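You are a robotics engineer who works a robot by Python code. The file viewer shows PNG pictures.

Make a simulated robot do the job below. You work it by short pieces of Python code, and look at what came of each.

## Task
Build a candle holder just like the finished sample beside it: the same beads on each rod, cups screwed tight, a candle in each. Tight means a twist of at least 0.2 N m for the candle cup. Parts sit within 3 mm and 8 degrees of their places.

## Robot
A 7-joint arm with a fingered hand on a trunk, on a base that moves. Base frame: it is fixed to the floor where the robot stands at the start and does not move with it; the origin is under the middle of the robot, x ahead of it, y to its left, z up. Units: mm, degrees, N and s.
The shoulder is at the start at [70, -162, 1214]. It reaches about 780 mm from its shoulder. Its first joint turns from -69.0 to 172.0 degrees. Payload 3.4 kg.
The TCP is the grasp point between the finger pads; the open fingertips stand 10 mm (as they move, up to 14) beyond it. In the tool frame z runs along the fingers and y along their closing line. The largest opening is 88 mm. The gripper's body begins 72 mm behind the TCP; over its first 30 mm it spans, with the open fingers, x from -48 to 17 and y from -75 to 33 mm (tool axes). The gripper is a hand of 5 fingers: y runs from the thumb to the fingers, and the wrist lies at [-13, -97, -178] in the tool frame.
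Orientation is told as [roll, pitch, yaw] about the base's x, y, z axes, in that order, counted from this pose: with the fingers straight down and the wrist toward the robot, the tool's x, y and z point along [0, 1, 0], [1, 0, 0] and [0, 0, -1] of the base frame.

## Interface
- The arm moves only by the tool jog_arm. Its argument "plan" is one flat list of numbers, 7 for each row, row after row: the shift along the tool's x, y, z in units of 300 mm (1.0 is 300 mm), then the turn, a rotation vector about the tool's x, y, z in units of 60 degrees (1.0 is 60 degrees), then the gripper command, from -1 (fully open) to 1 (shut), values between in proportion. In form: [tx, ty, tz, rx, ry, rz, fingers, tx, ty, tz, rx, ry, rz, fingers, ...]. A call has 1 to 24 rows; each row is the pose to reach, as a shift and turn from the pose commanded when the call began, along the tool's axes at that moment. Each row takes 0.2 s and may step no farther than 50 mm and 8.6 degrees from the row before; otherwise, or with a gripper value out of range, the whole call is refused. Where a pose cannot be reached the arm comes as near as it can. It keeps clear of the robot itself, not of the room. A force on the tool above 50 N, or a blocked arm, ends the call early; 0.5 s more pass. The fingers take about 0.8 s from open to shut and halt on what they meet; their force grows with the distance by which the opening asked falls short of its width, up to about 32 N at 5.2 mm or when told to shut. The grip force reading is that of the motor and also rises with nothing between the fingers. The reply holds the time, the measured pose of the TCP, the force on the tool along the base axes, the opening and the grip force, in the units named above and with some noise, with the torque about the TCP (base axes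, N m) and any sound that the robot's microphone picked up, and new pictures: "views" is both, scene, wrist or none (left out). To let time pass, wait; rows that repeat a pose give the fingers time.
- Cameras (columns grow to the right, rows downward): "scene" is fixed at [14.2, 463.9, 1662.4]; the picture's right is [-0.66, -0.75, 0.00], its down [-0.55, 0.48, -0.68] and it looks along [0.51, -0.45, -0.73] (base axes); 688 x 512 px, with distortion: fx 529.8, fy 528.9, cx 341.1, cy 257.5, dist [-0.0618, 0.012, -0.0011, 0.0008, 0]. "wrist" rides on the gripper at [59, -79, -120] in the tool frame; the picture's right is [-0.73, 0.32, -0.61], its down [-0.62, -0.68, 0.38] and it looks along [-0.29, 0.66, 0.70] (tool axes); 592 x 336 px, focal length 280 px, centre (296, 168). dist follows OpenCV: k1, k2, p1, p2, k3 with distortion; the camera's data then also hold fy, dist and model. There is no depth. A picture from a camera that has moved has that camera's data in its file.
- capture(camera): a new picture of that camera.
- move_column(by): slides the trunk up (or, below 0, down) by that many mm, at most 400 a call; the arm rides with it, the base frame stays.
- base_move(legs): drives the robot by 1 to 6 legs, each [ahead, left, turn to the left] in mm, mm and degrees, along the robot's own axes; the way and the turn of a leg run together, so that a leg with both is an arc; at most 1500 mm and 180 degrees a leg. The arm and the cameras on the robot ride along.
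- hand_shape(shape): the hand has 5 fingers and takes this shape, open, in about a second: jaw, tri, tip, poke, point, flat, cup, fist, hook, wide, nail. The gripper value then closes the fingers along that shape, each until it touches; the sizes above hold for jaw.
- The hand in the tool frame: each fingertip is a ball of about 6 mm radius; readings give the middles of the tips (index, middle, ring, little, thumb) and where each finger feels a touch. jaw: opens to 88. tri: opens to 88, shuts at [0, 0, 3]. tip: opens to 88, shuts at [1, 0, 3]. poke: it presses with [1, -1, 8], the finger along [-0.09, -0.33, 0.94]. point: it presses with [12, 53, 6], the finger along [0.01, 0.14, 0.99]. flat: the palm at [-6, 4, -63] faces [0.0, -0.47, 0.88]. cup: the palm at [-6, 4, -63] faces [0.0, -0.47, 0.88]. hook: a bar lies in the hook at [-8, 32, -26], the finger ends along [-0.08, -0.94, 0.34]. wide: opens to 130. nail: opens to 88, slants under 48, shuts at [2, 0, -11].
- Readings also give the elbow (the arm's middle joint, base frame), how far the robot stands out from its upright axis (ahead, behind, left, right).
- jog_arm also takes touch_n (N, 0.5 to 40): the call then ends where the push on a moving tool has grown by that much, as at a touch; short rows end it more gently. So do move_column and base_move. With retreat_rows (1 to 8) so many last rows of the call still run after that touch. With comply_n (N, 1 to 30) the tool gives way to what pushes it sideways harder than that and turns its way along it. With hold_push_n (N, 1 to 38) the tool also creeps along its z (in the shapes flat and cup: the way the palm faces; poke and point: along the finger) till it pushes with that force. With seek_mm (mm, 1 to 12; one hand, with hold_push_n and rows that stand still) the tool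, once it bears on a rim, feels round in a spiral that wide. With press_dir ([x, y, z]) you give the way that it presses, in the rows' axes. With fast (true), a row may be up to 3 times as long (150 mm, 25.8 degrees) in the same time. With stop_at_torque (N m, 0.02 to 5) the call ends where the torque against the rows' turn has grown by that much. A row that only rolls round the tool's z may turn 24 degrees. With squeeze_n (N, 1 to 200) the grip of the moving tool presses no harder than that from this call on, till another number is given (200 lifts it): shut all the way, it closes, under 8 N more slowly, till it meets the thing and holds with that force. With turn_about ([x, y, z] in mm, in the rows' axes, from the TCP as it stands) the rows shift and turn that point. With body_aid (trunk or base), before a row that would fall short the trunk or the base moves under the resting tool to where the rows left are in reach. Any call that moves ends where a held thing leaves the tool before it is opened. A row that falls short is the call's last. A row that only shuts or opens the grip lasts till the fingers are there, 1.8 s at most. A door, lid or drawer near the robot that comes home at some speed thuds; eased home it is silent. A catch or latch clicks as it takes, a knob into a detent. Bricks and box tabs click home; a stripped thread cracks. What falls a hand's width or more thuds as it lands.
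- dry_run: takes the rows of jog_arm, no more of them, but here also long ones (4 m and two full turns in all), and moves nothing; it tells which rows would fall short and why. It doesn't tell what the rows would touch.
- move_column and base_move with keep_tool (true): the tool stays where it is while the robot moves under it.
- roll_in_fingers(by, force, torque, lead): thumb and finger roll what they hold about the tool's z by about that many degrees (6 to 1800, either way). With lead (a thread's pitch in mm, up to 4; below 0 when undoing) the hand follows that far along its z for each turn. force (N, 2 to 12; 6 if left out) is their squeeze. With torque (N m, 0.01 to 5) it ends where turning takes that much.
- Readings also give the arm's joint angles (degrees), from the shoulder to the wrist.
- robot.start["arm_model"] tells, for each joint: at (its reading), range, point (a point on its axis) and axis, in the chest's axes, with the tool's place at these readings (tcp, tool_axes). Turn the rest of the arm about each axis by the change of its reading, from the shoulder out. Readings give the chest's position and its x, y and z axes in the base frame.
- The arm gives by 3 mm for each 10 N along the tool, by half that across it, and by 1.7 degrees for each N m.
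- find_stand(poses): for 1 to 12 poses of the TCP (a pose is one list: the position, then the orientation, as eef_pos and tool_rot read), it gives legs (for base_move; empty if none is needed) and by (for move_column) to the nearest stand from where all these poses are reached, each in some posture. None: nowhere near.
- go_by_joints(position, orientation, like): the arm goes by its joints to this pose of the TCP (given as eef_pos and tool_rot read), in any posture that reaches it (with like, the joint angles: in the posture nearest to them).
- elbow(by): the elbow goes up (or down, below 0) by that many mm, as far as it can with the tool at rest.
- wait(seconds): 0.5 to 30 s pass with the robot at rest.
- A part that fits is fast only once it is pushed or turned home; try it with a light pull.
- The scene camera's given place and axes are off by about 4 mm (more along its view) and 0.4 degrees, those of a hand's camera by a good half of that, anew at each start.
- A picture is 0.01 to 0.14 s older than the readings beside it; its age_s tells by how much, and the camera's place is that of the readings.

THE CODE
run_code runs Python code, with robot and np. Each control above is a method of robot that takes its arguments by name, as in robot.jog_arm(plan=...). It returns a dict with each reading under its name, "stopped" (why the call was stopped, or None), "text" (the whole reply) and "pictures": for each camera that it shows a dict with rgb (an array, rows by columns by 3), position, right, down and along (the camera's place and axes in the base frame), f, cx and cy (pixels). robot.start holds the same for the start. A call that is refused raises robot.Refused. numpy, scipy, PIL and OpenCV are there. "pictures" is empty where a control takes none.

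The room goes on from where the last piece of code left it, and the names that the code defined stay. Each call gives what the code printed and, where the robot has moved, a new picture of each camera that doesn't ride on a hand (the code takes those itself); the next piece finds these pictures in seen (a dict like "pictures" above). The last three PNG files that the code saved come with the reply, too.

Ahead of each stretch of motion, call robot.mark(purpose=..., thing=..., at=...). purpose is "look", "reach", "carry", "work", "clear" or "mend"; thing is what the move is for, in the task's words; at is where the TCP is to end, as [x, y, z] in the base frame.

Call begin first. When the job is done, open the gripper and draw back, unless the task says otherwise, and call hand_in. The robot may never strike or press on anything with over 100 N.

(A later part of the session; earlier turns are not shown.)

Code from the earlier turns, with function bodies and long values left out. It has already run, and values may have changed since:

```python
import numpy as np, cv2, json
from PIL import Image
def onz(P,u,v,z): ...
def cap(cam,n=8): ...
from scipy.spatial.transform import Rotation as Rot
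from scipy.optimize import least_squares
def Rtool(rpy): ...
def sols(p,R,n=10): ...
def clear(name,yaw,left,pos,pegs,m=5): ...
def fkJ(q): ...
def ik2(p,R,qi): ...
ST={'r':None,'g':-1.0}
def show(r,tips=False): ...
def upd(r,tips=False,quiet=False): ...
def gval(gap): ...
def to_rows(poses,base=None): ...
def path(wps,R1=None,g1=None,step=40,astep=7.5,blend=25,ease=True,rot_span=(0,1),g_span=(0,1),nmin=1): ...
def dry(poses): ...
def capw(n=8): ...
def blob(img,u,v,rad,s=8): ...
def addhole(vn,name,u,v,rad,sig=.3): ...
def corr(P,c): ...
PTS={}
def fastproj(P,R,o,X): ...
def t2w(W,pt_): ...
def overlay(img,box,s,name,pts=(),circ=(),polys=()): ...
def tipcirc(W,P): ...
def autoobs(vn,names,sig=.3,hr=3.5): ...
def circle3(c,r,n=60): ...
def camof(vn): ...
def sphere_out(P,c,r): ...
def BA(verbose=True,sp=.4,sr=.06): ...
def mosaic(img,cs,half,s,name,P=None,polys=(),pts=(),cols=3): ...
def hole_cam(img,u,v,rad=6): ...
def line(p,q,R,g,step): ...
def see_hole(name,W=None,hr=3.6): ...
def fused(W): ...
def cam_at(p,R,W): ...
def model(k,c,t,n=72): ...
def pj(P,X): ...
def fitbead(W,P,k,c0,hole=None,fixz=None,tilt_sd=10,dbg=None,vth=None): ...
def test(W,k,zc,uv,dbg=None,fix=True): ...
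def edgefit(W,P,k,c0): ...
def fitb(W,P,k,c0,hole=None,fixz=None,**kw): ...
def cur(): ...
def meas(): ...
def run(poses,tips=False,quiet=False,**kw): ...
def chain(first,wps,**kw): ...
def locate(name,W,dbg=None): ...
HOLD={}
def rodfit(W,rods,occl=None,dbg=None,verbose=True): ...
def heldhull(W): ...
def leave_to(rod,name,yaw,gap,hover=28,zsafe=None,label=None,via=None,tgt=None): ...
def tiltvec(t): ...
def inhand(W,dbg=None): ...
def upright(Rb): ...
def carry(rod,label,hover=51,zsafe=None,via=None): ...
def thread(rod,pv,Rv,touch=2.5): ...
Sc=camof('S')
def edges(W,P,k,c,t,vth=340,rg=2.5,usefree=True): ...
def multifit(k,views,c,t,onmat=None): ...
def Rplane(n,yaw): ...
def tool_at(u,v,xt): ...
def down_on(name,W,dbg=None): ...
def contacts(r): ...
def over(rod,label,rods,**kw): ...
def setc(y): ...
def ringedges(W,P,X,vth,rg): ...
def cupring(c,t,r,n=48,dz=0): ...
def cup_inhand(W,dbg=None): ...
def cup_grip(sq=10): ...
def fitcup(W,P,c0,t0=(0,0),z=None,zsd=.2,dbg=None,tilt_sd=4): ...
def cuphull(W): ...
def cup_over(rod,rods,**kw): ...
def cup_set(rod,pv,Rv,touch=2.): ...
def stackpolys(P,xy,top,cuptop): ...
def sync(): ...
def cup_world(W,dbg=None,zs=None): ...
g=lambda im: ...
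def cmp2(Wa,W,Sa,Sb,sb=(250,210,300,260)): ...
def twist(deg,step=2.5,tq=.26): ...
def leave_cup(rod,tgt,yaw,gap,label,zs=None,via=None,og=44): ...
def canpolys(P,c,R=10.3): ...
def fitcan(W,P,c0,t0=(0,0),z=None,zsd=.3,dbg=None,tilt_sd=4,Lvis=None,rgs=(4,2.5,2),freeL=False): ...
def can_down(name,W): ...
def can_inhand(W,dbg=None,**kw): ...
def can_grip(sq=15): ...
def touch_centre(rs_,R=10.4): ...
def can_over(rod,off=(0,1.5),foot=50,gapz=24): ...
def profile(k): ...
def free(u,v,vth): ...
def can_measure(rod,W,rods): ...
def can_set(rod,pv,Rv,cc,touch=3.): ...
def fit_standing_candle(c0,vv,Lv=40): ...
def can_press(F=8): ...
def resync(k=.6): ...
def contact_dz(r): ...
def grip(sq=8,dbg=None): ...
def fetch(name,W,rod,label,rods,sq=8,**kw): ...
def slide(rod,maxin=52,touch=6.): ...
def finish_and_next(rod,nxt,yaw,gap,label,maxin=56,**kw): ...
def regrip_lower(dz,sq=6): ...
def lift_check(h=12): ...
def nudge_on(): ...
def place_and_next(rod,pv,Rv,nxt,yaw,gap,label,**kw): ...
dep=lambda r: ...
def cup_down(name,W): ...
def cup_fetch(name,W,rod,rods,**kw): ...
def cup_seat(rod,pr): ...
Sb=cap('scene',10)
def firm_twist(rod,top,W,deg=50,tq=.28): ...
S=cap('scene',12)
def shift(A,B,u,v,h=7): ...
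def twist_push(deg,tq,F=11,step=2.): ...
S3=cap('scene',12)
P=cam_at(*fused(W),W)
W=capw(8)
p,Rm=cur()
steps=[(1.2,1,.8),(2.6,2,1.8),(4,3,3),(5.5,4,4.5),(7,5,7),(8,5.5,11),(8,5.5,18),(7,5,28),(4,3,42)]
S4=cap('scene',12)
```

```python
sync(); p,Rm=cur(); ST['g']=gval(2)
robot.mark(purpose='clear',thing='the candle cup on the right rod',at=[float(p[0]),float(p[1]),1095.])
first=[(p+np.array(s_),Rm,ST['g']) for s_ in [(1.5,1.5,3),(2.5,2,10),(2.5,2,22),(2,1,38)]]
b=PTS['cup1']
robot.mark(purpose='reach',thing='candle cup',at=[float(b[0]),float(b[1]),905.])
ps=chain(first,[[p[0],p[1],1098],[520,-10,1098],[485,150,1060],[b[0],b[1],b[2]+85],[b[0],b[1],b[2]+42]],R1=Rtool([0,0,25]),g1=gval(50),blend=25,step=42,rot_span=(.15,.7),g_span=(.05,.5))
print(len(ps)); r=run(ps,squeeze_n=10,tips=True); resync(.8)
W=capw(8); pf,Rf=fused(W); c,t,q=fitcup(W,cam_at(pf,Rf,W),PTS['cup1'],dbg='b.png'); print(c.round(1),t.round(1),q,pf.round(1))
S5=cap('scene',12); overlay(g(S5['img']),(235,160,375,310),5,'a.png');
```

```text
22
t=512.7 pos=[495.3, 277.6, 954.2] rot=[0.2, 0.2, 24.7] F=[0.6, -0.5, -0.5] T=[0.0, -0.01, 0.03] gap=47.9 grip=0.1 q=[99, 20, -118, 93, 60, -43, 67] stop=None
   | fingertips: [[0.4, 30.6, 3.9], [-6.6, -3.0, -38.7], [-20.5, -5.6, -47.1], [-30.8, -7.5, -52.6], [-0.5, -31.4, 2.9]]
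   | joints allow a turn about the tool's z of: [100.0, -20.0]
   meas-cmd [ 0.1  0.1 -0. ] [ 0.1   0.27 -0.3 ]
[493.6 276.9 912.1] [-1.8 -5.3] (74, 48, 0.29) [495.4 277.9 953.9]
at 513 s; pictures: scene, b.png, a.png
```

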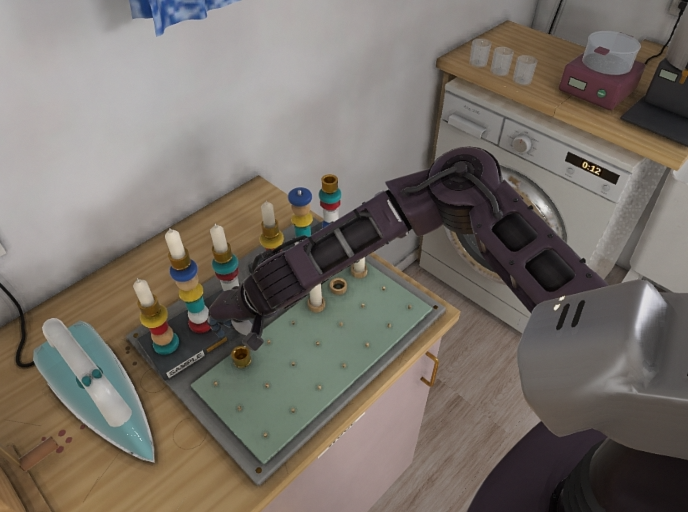

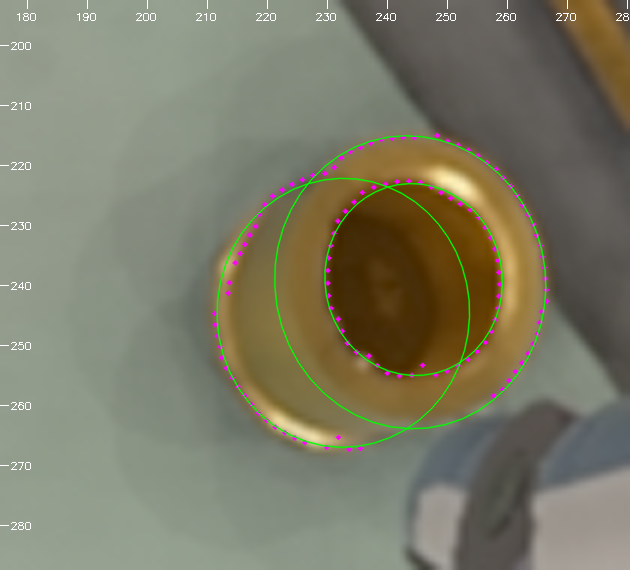

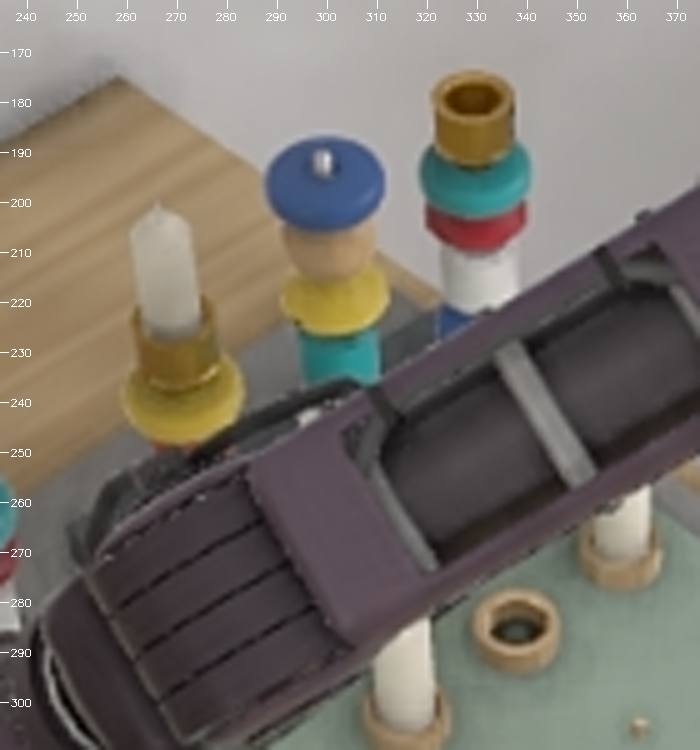

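```python
ROD0={k:PTS[k].copy() for k in PTS if k.startswith('rod')}
def holder_update(Sref,Snow,feats):
    A=[];B=[]
    for (u,v,z) in feats:
        du,dv,qq=shift(Sref['img'],Snow['img'],u,v)
        if qq<.93: continue
        A.append(onz(Sc,u,v,z)[:2]); B.append(onz(Sc,u+du,v+dv,z)[:2])
    A=np.array(A);B=np.array(B); c0=ROD0['rodMt'][:2]
    f=lambda y:((A-c0)@Rot.from_euler('z',y[2],degrees=True).as_matrix()[:2,:2].T+c0+y[:2]-B).ravel()
    s=least_squares(f,np.zeros(3),loss='soft_l1',f_scale=.4); y=s.x; print('holder moved',y.round(2),'n',len(A),'res',np.abs(s.fun).max().round(2))
    for k,v in ROD0.items(): PTS[k]=np.r_[Rot.from_euler('z',y[2],degrees=True).as_matrix()[:2,:2]@(v[:2]-c0)+c0+y[:2],v[2]]
    print([PTS[f'rod{a}t'].round(1) for a in 'LMR'])
FE=[(269,211,1060),(274,244,985),(278,274,906),(300,200,1044),(302,221,990),(305,255,906),(330,237,906),(330,215,965),(250,271,896),(281,296,896),(355,241,896)]
Sref=Sb; holder_update(Sref,S4,FE)
pr=cup_fetch('cup1',W,'M','MR',zsafe=1030,via=[[500,130,1120],[548,52,1135]])
```

```text
holder moved [ 4.73 -4.07 -4.  ] n 10 res 1.73
[array([618.8, 113.1, 996.4]), array([ 619.5,   43.2, 1056.1]), array([ 619.9,  -26.6, 1023.1])]
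cup [493.6 276.9 912.1] [-1.8 -5.3] (74, 48, 0.29) delta [ -1.7  -1.4 -49.3]
t=515.3 pos=[493.9, 275.5, 906.0] rot=[0.2, 0.1, 24.8] F=[0.7, 0.1, -0.7] T=[0.0, 0.0, -0.01] gap=41.4 grip=0.0 q=[93, 19, -119, 90, 53, -41, 71] stop=None
   | fingertips: [[0.4, 27.6, 3.4], [-6.6, -3.0, -38.7], [-20.8, -6.4, -46.4], [-30.8, -7.5, -52.6], [-0.2, -27.0, 3.7]]
   | joints allow a turn about the tool's z of: [100.0, -20.0]
   meas-cmd [ 0.3 -0.7  1.1] [ 0.05 -0.07  0.08]
pre [494.1 276.5 911.9] [-1.1 -5.1] (64, 38, 0.49) in tool [ 0.54  0.55 -5.83]
t=517.0 pos=[494.1, 275.4, 906.3] rot=[0.2, 0.1, 24.8] F=[0.6, -0.3, -0.5] T=[0.03, 0.0, 0.0] gap=28.6 grip=9.7 q=[93, 19, -119, 90, 53, -41, 71] stop=None
   | mean force: [0.55, 0.3, -0.21]
   | fingertips: [[1.3, 19.1, 3.0], [-7.2, -2.7, -46.9], [-21.0, -6.0, -52.4], [-30.8, -4.7, -57.6], [0.5, -17.7, 2.1]]
   | touch: [[0.7, 15.8, 2.9], -, -, -, [1.3, -13.9, 2.2]]
   | joints allow a turn about the tool's z of: [100.0, -20.0]
   meas-cmd [ 0.2 -1.   1.4] [ 0.05 -0.07  0.08]
cup in hand [ 1.84 -0.57 -5.74] lean xy deg [3.6 2.7] raw [ 6.7 -1.4] was [ 0.54  0.55 -5.83] (43, 40, 0.45)
CHECK
at 517 s; pictures: scene, a.png
```

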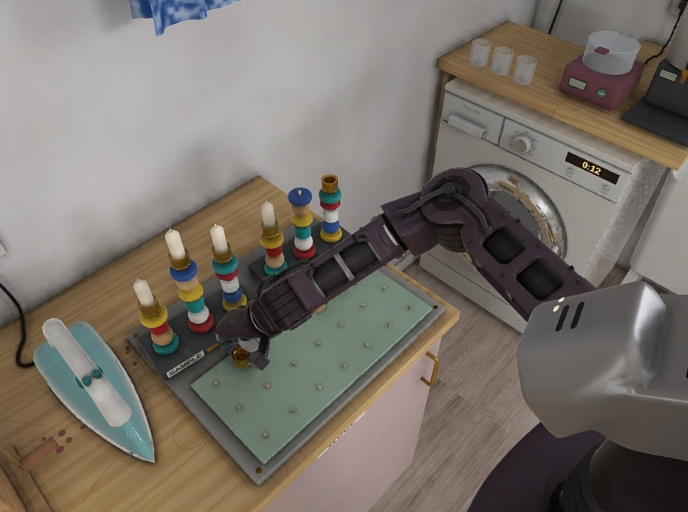

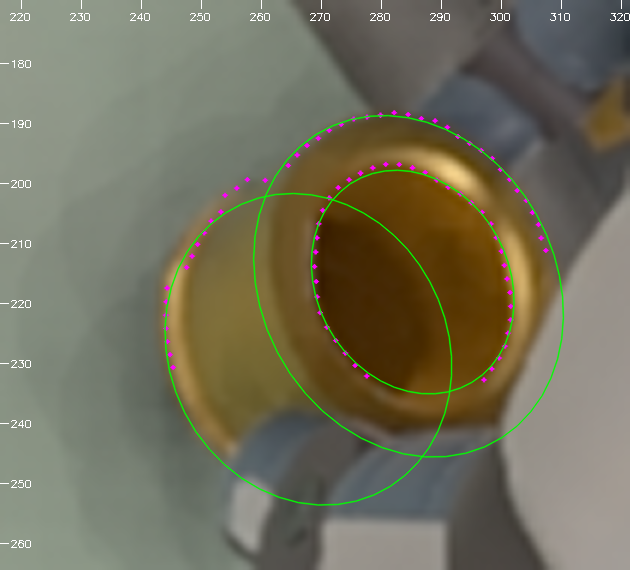

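```python
AXc=np.array([np.radians(1.3),np.radians(-.4),-1.]); AXc/=np.linalg.norm(AXc); HOLD['ax']=AXc.copy(); HOLD['axraw']=AXc+HOLD['bias']
pr=cup_over('M','M',zsafe=1030,via=[[500,130,1120],[548,48,1135]]); resync()
```

```text
t=520.8 pos=[623.1, 43.2, 1119.2] rot=[1.3, 0.1, 15.3] F=[-0.6, 0.4, -1.2] T=[-0.02, -0.02, 0.0] gap=25.3 grip=10.1 q=[106, 31, -106, 47, 107, -56, -1] stop=None
   | touch: [[0.5, 14.7, 3.3], -, -, -, [2.4, -13.2, 1.6]]
   | joints allow a turn about the tool's z of: [70.0, -20.0]
   meas-cmd [2.7 1.5 3.4] [ 0.08 -0.29  0.3 ]
cup in hand [ 3.09 -1.26 -5.76] lean xy deg [1.9 1.9] raw [ 5.1 -2.3] was [ 0.54  0.55 -5.83] (46, 42, 0.26)
rodfit shift [-0.58  0.15 -0.13  0.    0.   -0.  ] sd [0.54 0.99 0.69] {'Mt': (1, -0.06, 0.0)}
at 521 s; pictures: scene, b.png, a.png
```

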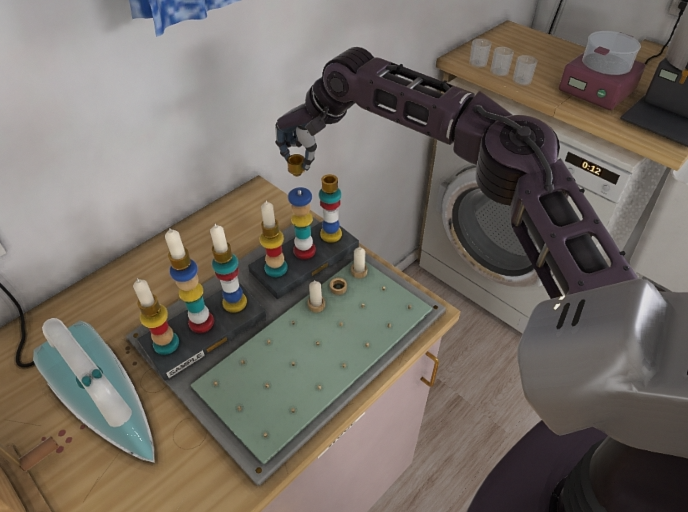

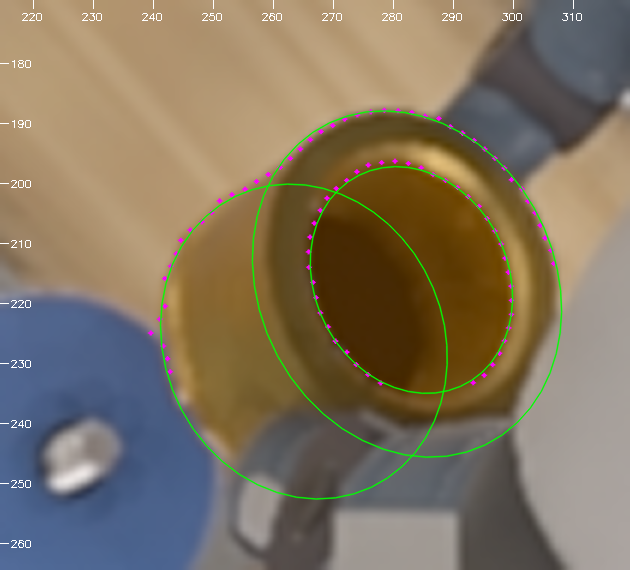

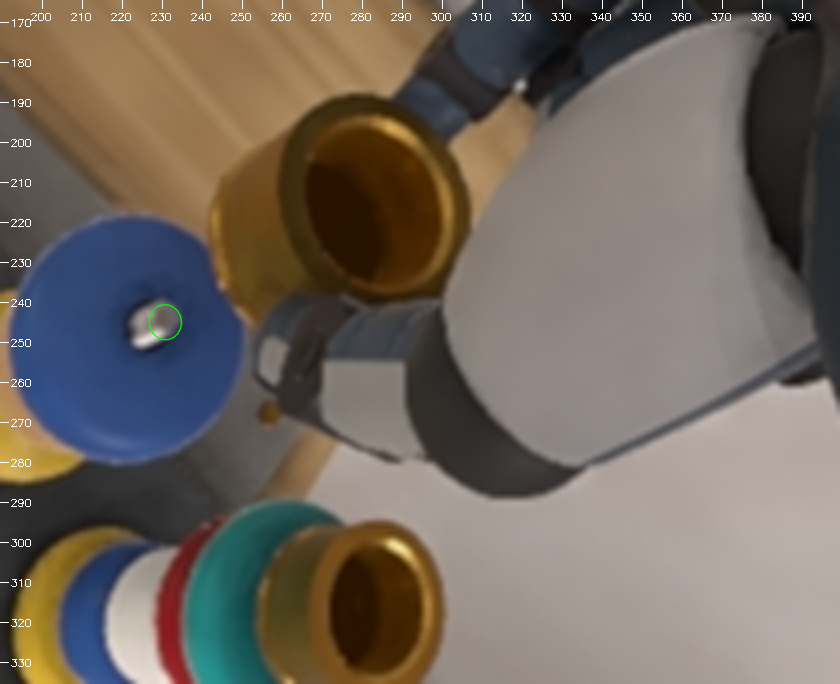

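```python
pv,Rv=pr; Wh=HOLD['Wh']; tipM=onz(cam_at(pv,Rv,Wh),230.7,243.9,PTS['rodMt'][2]); print(tipM.round(2),PTS['rodMt'].round(2))
HOLD['ax']=AXc.copy(); ct0=HOLD['ct'].copy()
p,Rm=cur(); mouth=pv+Rv@(HOLD['ct']-HOLD['ax']*30); d=tipM-mouth; print('mouth to tip',d.round(2)); c=p+d; HOLD['contact']=c.copy(); HOLD['zc']=(pv+d)[2]
robot.mark(purpose='work',thing='screw the candle cup on the middle rod',at=[float(c[0]),float(c[1]),float(c[2]-7)])
r=run([(p+np.r_[d[:2]*.6,d[2]*.2],Rm,1.),(p+np.r_[d[:2],d[2]*.55],Rm,1.),(c+[0,0,6],Rm,1.),(c+[0,0,3],Rm,1.)],squeeze_n=5,tips=True)
W=capw(10); cup_inhand(W,'b.png'); pf,Rf=fused(W)
mouth=pf+Rf@(HOLD['ct']-AXc*30); print('mouth to tip by readings',(tipM-mouth).round(2),'creep',(HOLD['ct']-ct0).round(2))
```

```text
[ 619.92   43.88 1056.08] [ 619.48   43.23 1056.08]
mouth to tip [-1.000e-02 -1.680e+00 -3.852e+01]
t=522.1 pos=[622.3, 41.3, 1082.0] rot=[1.2, 0.0, 15.3] F=[-0.3, 0.1, -0.1] T=[0.0, 0.01, 0.03] gap=25.8 grip=5.2 q=[102, 32, -106, 50, 105, -52, 1] stop=None
   | fingertips: [[0.2, 18.9, 2.9], [-6.7, -2.0, -49.3], [-21.0, -4.4, -55.2], [-30.6, -4.8, -58.1], [-0.4, -19.2, 1.6]]
   | touch: [[1.9, 14.9, 3.2], -, -, -, [1.6, -14.2, 2.4]]
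   | joints allow a turn about the tool's z of: [80.0, -20.0]
   meas-cmd [ 0.3  0.4 -0.3] [-0.04 -0.24  0.12]
cup in hand [ 3.   -1.27 -5.71] lean xy deg [1.5 3.1] raw [ 4.7 -1.1] was [ 0.54  0.55 -5.83] (49, 47, 0.33)
mouth to tip by readings [-0.62  0.28 -1.2 ] creep [-0.1  -0.01  0.06]
at 522 s; pictures: scene, b.png
```

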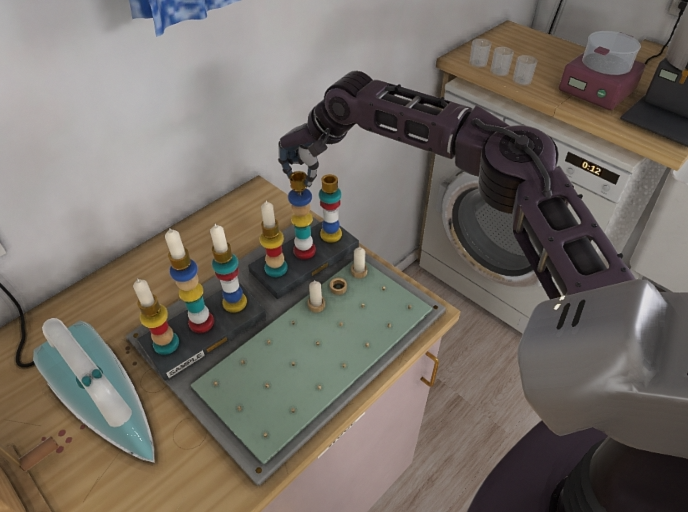

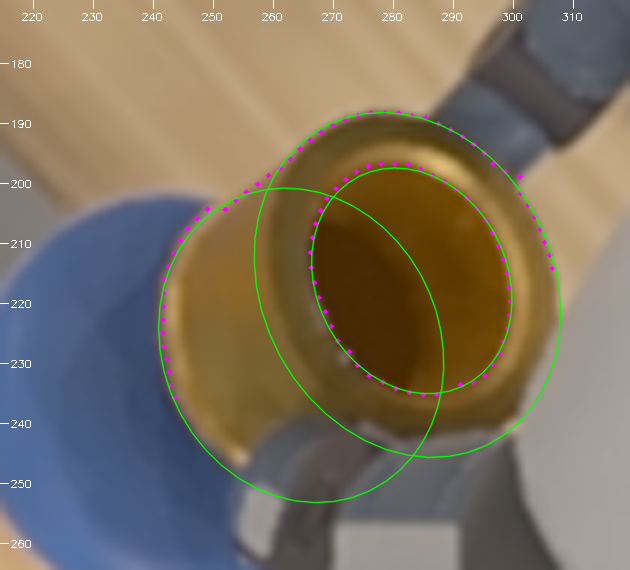

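```python
import inspect
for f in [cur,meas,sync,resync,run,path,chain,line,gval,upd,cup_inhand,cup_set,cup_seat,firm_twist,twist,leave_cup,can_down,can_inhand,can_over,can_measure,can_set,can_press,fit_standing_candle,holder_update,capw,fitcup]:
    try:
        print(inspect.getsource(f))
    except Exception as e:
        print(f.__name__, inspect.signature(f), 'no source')
print(HOLD); print(ST); print(cur())
```

```text
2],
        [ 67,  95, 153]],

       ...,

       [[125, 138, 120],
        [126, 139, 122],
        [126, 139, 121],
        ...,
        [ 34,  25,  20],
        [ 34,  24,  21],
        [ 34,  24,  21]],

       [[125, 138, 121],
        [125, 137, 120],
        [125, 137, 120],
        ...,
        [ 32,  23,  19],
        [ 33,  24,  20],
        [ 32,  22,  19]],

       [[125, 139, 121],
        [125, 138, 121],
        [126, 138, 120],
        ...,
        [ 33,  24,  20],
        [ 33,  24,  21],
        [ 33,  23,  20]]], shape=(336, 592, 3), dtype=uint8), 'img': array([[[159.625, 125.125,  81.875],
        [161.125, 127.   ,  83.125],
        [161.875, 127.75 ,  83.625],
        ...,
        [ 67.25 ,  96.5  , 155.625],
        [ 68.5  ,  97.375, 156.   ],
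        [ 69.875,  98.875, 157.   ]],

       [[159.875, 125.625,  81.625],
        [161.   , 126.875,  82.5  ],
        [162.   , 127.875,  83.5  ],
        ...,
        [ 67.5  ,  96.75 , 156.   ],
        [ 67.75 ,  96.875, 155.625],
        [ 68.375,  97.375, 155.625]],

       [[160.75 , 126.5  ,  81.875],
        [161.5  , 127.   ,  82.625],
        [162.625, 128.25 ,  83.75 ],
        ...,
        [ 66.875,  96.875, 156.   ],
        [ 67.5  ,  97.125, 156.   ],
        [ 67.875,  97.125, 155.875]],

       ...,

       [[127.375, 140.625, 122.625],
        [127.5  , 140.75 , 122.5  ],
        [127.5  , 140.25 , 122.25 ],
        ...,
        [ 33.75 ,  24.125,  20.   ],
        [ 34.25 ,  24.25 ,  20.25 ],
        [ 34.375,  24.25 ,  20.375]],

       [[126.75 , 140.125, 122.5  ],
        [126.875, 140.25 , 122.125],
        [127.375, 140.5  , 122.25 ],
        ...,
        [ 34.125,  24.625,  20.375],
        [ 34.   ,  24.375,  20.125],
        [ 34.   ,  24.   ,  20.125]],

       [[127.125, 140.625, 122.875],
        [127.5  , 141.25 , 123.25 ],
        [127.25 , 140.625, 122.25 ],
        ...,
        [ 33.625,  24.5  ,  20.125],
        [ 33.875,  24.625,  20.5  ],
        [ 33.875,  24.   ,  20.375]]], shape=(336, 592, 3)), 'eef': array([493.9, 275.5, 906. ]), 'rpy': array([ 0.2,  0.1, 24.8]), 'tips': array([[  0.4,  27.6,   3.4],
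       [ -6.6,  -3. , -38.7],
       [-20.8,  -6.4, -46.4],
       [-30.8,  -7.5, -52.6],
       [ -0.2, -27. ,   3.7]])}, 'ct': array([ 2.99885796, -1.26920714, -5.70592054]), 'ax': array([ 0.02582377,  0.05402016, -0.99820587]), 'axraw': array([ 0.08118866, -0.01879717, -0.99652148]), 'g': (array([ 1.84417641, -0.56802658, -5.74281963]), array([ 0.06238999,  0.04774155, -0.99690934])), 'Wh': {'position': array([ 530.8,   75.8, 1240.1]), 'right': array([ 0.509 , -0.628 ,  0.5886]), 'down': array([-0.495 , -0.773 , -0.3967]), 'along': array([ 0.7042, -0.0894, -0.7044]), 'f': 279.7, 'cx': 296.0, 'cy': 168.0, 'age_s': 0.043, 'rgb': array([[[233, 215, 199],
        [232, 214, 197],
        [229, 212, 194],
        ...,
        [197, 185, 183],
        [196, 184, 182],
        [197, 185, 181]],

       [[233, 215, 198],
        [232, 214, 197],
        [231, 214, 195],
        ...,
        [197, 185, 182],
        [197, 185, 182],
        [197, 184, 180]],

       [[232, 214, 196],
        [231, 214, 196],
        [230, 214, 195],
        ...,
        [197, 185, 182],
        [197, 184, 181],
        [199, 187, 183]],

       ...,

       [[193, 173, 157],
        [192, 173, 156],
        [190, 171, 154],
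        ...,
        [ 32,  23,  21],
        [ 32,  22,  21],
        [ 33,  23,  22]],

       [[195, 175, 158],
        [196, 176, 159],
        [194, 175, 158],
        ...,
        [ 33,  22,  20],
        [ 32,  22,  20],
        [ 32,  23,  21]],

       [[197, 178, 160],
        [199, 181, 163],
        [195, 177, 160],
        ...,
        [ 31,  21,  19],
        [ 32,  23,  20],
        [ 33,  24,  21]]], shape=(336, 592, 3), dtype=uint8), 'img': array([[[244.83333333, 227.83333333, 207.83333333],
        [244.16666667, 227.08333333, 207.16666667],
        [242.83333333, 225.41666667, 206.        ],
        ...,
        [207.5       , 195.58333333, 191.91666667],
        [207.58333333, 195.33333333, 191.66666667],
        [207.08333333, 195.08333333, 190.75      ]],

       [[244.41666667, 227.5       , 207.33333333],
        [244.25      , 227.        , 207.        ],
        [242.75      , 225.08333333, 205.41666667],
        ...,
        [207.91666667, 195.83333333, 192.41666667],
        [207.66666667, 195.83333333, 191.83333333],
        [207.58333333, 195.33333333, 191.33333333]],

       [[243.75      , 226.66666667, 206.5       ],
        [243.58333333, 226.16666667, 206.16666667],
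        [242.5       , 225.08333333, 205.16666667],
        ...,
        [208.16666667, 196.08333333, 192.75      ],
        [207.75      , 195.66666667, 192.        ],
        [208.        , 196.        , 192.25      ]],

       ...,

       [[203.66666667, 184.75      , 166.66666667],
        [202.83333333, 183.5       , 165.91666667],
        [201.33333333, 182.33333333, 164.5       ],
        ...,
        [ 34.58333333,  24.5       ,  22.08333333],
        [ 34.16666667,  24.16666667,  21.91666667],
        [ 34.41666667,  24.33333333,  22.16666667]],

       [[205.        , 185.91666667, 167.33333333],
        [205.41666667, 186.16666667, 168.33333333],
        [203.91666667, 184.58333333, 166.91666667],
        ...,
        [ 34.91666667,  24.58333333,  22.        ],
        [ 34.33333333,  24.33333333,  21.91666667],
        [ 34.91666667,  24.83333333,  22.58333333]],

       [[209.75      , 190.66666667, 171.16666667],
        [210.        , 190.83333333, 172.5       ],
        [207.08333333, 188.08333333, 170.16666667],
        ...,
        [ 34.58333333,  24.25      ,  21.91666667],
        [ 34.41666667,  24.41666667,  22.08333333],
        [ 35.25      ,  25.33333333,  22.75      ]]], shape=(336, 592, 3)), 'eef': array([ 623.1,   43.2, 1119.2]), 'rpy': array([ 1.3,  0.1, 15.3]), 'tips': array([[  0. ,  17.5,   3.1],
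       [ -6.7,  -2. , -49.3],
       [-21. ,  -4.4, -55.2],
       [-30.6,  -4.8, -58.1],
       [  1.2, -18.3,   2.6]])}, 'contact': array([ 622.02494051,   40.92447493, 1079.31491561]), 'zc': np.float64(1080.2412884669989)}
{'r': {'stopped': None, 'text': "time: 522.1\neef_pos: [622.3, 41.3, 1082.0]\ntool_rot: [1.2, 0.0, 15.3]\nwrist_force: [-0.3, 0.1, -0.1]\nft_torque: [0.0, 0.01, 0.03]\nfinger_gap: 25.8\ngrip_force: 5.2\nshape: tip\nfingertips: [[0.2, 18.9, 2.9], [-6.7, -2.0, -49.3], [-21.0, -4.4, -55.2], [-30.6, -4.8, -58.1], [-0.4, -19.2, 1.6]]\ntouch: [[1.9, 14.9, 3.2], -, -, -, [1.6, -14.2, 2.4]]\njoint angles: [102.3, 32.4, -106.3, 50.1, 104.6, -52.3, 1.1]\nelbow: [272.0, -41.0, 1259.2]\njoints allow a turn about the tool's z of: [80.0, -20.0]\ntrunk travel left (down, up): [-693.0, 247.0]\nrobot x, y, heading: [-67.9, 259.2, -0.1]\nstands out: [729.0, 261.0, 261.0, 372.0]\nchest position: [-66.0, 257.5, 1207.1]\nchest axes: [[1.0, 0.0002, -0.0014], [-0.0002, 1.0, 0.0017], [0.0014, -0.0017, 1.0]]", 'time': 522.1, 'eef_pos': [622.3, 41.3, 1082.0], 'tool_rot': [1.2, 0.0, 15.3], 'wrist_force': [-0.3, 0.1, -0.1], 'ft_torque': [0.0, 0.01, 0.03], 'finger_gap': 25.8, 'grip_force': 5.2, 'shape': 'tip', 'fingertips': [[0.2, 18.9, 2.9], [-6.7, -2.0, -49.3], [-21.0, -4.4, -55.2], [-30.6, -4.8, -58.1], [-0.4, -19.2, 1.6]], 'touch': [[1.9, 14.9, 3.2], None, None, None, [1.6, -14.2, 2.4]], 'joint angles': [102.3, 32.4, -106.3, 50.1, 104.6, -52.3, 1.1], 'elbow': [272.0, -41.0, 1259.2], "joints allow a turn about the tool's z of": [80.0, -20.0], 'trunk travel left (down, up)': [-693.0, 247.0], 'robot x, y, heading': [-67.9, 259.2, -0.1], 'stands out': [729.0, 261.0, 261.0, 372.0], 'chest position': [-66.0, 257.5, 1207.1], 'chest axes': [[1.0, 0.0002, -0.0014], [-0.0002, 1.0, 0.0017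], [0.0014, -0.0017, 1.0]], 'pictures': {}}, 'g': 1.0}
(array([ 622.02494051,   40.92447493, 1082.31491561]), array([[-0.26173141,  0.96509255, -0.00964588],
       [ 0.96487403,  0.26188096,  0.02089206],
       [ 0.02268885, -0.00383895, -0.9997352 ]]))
at 522 s; pictures: none, as the robot has not moved
```

```python
import inspect
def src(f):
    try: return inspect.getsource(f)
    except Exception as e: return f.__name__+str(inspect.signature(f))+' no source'
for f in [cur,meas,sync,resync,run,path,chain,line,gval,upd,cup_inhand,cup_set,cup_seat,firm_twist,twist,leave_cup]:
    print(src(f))
```

```text
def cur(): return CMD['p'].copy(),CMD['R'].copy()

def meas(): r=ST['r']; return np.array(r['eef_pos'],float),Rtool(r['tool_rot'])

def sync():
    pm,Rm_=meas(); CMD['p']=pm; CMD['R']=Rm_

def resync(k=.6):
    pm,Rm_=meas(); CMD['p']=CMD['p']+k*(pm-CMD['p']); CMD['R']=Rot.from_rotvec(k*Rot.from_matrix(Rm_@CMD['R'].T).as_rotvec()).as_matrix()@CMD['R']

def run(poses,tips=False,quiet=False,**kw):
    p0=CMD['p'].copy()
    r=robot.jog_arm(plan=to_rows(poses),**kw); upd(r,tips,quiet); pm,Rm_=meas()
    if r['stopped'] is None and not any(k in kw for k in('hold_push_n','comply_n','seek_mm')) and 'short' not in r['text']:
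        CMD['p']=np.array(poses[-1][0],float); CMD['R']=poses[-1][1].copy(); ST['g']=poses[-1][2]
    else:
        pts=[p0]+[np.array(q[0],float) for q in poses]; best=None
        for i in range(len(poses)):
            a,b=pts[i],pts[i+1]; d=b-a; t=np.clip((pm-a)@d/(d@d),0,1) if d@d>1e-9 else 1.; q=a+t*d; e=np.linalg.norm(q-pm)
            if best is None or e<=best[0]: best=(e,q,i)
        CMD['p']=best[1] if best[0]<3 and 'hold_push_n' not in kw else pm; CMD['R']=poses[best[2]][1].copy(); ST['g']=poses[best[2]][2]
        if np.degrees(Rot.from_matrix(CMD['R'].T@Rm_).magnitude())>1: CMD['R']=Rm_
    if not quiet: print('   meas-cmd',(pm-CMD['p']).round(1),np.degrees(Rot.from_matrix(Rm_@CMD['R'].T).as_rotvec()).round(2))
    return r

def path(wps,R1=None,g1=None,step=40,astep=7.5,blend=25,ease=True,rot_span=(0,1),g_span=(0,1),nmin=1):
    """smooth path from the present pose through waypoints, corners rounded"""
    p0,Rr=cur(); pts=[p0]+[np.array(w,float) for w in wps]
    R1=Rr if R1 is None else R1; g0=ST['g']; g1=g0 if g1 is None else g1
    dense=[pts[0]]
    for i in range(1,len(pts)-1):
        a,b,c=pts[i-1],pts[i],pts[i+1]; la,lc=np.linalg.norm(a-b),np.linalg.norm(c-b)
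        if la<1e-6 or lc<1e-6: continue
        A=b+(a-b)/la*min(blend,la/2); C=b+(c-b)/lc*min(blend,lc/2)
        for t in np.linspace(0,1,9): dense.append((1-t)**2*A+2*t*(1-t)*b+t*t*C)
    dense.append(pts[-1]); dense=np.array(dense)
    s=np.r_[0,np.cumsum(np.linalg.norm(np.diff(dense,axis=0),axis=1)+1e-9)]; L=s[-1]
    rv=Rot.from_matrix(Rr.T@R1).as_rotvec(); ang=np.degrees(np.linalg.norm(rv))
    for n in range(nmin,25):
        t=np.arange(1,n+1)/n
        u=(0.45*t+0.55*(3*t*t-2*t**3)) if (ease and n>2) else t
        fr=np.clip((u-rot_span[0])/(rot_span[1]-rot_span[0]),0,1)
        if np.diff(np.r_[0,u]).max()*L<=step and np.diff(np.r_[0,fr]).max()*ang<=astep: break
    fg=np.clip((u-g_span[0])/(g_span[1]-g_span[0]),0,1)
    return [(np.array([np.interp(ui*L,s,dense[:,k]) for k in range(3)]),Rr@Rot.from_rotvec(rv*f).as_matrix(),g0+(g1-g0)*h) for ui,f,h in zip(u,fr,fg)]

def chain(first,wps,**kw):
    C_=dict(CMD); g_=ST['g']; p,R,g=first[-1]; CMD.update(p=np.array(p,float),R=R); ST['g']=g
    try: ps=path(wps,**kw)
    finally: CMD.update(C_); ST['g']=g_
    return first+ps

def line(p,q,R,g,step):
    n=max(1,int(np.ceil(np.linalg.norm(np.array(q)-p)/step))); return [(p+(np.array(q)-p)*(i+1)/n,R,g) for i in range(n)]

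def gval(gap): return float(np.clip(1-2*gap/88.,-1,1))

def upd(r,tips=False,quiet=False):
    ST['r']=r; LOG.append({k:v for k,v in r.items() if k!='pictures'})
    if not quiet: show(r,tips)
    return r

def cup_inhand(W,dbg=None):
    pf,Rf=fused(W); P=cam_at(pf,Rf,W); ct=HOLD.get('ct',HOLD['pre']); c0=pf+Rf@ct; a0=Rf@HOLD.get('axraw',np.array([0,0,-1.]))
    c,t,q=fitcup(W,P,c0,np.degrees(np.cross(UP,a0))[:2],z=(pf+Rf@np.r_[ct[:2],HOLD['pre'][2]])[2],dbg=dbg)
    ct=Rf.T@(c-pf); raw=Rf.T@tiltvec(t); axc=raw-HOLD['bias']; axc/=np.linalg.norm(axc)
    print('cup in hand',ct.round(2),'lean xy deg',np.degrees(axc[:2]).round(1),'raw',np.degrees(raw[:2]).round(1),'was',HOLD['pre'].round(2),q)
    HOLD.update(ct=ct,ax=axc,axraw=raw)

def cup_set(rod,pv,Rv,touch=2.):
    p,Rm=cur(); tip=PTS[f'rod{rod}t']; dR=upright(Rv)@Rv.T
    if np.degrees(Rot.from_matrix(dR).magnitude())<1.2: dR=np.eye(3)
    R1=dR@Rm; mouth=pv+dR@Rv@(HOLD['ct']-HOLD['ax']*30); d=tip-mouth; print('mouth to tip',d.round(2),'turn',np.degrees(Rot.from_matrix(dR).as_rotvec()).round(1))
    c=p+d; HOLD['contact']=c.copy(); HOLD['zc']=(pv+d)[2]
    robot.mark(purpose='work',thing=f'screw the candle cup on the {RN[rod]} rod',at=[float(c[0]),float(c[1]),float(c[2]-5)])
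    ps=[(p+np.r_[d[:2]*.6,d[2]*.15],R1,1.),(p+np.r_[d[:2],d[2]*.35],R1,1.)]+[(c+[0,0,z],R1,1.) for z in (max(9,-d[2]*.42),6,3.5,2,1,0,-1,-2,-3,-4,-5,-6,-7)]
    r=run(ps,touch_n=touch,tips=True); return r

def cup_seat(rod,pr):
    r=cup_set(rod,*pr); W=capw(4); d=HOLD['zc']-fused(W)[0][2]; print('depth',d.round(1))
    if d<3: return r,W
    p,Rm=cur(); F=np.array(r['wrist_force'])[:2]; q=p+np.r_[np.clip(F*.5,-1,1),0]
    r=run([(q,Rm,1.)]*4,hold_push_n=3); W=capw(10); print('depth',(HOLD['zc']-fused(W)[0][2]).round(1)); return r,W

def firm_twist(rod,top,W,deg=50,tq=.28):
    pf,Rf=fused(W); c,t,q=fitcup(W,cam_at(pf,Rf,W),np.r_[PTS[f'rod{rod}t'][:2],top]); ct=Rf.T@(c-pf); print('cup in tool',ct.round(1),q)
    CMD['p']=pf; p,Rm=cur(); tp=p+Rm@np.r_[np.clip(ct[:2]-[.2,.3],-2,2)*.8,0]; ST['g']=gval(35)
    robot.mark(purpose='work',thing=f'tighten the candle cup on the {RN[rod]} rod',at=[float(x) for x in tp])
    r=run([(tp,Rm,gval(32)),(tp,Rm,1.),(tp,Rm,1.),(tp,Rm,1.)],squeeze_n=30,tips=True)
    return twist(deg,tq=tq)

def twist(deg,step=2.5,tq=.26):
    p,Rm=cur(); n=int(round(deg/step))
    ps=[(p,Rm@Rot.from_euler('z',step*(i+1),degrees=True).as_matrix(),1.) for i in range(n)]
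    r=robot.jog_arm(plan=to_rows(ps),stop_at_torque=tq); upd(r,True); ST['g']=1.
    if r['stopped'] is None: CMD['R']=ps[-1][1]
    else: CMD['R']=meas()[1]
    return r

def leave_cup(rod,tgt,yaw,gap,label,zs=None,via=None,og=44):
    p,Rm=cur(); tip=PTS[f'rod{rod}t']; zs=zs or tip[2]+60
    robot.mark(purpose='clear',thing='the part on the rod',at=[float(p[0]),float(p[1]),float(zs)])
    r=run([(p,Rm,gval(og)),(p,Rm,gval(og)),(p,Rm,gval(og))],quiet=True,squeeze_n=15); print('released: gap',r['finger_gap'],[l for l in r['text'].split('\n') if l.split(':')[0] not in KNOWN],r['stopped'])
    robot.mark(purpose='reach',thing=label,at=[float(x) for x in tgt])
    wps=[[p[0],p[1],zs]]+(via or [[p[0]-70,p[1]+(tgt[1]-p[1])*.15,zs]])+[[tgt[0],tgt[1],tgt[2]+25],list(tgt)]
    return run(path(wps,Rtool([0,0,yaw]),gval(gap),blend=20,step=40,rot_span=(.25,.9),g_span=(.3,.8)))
at 522 s; pictures: none, as the robot has not moved
```

```python
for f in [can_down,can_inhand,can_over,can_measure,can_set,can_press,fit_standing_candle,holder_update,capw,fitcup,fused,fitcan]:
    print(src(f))
W=capw(6)
from PIL import Image
Image.fromarray(np.clip(W['img'],0,255).astype(np.uint8)).resize((1184,672),Image.LANCZOS).save('w.png')
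```

```text
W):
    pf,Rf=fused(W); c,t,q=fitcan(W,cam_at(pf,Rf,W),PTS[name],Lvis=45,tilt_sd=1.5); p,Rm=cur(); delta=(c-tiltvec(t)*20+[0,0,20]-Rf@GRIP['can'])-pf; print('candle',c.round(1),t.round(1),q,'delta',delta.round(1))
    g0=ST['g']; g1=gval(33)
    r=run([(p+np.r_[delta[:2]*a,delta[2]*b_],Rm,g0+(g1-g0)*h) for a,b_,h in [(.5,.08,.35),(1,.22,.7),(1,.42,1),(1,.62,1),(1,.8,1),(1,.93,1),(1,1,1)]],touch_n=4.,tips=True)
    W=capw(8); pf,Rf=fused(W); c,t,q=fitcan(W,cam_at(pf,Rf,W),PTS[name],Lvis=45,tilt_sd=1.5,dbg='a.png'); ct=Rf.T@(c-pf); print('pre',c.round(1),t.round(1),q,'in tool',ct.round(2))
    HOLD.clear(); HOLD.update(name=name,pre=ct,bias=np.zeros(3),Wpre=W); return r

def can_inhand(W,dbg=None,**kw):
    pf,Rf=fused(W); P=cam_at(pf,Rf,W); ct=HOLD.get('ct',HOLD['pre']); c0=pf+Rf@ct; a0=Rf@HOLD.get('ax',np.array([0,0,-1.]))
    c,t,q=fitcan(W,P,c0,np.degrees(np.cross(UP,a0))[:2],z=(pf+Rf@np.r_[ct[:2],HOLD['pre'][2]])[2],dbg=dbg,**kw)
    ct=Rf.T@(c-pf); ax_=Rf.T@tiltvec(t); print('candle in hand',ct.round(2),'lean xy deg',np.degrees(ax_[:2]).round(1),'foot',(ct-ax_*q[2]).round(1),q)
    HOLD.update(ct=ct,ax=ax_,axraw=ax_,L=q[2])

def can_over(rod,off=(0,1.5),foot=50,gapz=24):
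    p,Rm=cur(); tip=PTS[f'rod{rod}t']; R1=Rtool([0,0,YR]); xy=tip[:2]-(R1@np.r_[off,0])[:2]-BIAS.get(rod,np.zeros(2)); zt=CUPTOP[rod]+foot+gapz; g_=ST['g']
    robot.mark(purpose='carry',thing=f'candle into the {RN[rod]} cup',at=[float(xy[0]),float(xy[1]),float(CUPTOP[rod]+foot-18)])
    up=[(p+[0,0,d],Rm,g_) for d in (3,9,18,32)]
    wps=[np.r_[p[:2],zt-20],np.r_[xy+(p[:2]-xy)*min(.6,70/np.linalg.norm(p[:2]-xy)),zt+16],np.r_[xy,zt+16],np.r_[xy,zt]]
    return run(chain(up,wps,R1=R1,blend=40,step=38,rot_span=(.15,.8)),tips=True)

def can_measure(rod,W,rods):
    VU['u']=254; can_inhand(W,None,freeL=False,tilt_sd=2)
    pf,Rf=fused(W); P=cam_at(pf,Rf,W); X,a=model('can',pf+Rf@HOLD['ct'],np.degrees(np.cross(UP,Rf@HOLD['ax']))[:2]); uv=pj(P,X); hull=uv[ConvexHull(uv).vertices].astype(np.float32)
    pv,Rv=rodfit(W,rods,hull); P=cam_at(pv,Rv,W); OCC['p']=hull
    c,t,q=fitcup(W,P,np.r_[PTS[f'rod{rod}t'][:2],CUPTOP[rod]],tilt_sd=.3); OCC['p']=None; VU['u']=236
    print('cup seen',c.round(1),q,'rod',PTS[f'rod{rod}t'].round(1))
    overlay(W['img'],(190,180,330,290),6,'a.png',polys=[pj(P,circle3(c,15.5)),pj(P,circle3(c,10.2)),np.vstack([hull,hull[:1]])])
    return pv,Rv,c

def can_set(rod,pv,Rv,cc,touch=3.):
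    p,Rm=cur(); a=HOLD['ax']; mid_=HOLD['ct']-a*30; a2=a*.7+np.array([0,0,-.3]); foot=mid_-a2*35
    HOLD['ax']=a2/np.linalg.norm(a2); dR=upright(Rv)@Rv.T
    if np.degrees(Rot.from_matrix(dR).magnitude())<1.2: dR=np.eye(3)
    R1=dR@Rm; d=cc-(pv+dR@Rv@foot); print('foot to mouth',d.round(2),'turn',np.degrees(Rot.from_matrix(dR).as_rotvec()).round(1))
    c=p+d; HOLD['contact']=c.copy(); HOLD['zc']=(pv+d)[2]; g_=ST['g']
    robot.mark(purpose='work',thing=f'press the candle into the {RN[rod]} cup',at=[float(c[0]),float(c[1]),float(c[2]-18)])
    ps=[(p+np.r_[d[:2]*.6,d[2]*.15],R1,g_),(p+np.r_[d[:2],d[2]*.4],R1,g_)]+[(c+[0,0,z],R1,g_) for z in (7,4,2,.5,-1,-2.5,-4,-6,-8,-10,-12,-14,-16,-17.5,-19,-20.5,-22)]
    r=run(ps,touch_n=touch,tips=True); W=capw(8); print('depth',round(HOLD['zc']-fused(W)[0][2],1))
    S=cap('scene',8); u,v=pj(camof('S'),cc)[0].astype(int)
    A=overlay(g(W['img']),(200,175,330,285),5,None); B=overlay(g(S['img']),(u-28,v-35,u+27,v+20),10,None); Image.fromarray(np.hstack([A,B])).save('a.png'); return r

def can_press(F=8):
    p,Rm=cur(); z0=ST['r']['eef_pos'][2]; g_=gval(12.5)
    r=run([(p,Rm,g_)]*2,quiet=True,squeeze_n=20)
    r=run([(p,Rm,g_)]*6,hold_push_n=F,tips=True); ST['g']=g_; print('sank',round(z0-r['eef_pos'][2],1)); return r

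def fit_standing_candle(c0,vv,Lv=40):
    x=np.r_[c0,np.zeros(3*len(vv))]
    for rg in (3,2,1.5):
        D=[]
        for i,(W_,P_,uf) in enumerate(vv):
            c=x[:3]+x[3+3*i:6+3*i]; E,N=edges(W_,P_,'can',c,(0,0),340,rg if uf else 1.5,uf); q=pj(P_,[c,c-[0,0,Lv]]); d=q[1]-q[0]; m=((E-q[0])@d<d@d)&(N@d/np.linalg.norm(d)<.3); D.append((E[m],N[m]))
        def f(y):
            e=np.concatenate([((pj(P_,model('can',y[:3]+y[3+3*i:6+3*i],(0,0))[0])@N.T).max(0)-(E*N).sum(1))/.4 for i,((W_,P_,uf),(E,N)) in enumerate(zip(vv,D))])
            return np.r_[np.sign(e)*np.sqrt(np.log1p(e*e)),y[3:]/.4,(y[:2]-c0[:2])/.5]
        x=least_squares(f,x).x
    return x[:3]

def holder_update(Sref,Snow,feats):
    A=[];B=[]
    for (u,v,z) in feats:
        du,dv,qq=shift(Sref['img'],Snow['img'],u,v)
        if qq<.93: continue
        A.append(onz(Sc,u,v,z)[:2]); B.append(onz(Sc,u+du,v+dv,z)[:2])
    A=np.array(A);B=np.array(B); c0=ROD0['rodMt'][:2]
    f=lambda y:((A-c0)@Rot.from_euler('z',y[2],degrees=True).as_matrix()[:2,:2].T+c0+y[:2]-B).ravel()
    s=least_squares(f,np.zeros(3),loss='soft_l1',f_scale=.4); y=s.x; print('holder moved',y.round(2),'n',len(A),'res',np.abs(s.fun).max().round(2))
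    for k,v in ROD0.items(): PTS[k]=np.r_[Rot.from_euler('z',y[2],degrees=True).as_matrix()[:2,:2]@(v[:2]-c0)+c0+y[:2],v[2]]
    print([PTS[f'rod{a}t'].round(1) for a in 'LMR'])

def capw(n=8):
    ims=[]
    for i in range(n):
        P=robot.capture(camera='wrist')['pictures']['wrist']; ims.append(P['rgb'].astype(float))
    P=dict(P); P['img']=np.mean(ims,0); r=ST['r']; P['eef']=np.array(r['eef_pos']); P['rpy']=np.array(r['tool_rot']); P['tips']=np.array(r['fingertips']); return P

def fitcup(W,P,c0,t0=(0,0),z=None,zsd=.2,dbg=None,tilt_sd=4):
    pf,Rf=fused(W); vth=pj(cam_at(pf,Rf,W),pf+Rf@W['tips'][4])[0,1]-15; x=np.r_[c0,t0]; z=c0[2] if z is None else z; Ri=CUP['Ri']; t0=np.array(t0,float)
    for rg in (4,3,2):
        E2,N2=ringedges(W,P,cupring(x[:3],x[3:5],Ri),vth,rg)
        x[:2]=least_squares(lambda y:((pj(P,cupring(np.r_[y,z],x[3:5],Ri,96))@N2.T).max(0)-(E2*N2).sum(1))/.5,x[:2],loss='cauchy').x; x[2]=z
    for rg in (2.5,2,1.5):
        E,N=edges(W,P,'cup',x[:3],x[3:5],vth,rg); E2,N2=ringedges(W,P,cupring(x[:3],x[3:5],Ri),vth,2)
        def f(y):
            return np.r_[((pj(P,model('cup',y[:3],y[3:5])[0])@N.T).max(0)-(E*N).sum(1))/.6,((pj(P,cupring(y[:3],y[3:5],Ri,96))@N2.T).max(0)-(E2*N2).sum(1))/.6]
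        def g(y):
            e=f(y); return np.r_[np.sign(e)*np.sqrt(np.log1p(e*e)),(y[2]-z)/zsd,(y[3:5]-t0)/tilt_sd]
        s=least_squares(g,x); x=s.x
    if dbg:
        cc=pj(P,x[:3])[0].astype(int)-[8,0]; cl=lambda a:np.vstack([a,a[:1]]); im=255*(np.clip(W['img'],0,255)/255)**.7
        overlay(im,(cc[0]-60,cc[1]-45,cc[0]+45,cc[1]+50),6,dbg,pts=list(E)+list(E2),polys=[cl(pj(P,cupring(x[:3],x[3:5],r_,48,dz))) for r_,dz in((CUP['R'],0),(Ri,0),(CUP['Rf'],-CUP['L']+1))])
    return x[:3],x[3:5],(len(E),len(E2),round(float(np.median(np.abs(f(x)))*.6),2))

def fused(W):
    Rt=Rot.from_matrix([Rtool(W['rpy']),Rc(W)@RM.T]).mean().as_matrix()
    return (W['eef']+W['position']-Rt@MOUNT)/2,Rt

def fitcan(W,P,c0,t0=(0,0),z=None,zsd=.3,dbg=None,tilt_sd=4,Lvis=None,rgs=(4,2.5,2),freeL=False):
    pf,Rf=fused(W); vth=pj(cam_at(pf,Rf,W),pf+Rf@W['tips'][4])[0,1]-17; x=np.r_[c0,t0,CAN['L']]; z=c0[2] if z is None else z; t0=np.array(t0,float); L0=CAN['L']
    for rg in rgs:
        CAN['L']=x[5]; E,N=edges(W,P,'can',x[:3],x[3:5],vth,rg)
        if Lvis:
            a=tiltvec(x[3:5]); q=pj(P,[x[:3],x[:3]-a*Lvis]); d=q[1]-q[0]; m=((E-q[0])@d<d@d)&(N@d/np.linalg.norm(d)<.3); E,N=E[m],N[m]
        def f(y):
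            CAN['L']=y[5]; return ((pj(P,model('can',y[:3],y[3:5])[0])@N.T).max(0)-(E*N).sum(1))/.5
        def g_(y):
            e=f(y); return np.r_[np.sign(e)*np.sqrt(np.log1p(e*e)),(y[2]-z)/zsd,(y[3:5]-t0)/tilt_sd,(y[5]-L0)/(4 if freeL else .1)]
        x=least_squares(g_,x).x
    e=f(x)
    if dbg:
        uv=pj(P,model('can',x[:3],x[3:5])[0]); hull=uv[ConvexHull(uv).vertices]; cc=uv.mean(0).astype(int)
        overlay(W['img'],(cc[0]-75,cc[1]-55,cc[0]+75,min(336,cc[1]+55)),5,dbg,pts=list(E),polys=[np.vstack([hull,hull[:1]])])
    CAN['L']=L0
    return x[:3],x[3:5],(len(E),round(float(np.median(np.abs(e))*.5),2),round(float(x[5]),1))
at 522 s; pictures: w.png
```

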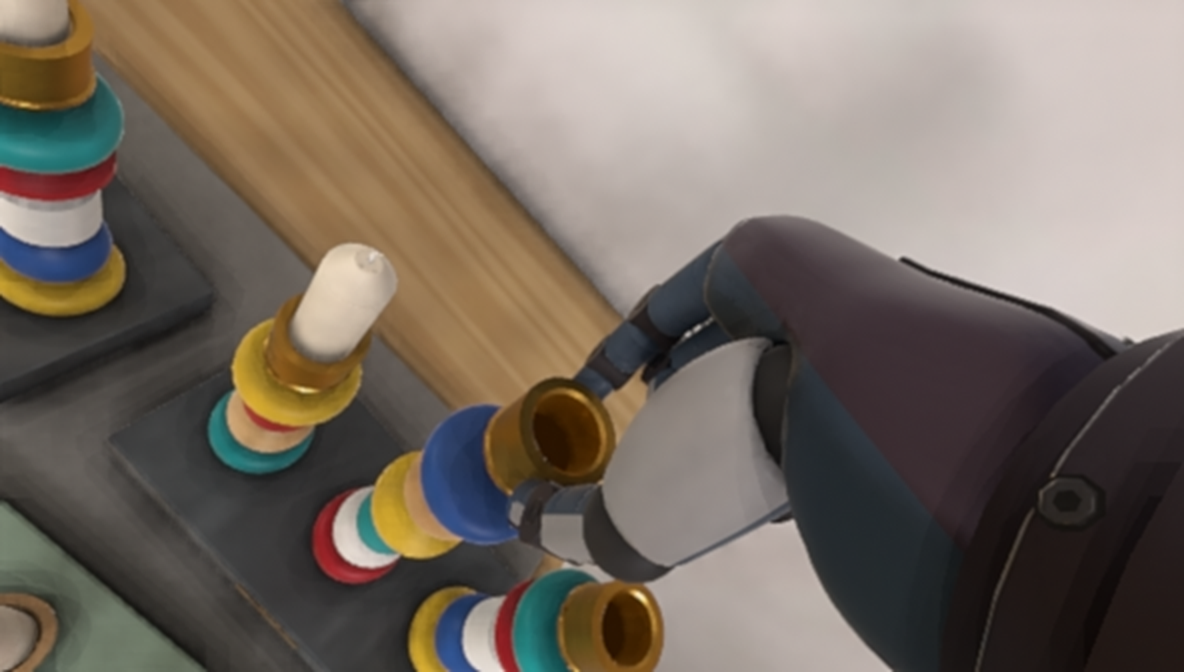

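```python
p,Rm=cur(); c=p+[-.5,.2,0]
robot.mark(purpose='work',thing='screw the candle cup on the middle rod',at=[float(c[0]),float(c[1]),float(c[2]-9)])
ps=[(c+[0,0,z],Rm,1.) for z in (-.5,-1.5,-2.5,-3.5,-4.5,-5.5,-6.5,-7.5,-8.5,-9.5)]
r=run(ps,touch_n=2.,tips=True)
W=capw(8); print('depth',(HOLD['zc']-fused(W)[0][2]).round(1), r['stopped'])
cup_inhand(W,'a.png')
```

```text
t=524.4 pos=[621.1, 41.5, 1075.5] rot=[1.2, 0.0, 15.3] F=[1.4, 0.8, 0.8] T=[0.01, -0.01, 0.01] gap=24.9 grip=4.9 q=[102, 33, -106, 51, 104, -52, 2] stop=stopped in row 9: the force on the tool changed by as much as was asked; the commanded pose now lies on the row's line, as far along as the tool got
   | fingertips: [[1.0, 19.1, 4.2], [-7.6, -1.9, -47.9], [-21.6, -3.8, -54.9], [-31.6, -5.1, -57.9], [0.0, -17.9, 1.1]]
   | touch: [[1.5, 15.1, 2.7], -, -, -, [2.1, -13.7, 2.5]]
   | joints allow a turn about the tool's z of: [80.0, -20.0]
   | stopped in row 9: the force on the tool changed by as much as was asked; the commanded pose now lies on the row's line, as far along as the tool got
   meas-cmd [-0.4  0.4  0. ] [-0.04 -0.24  0.12]
depth 4.3 stopped in row 9: the force on the tool changed by as much as was asked; the commanded pose now lies on the row's line, as far along as the tool got
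cup in hand [ 3.11 -0.94 -5.76] lean xy deg [0.8 2.6] raw [ 3.9 -1.6] was [ 0.54  0.55 -5.83] (47, 44, 0.31)
at 524 s; pictures: scene, a.png
```

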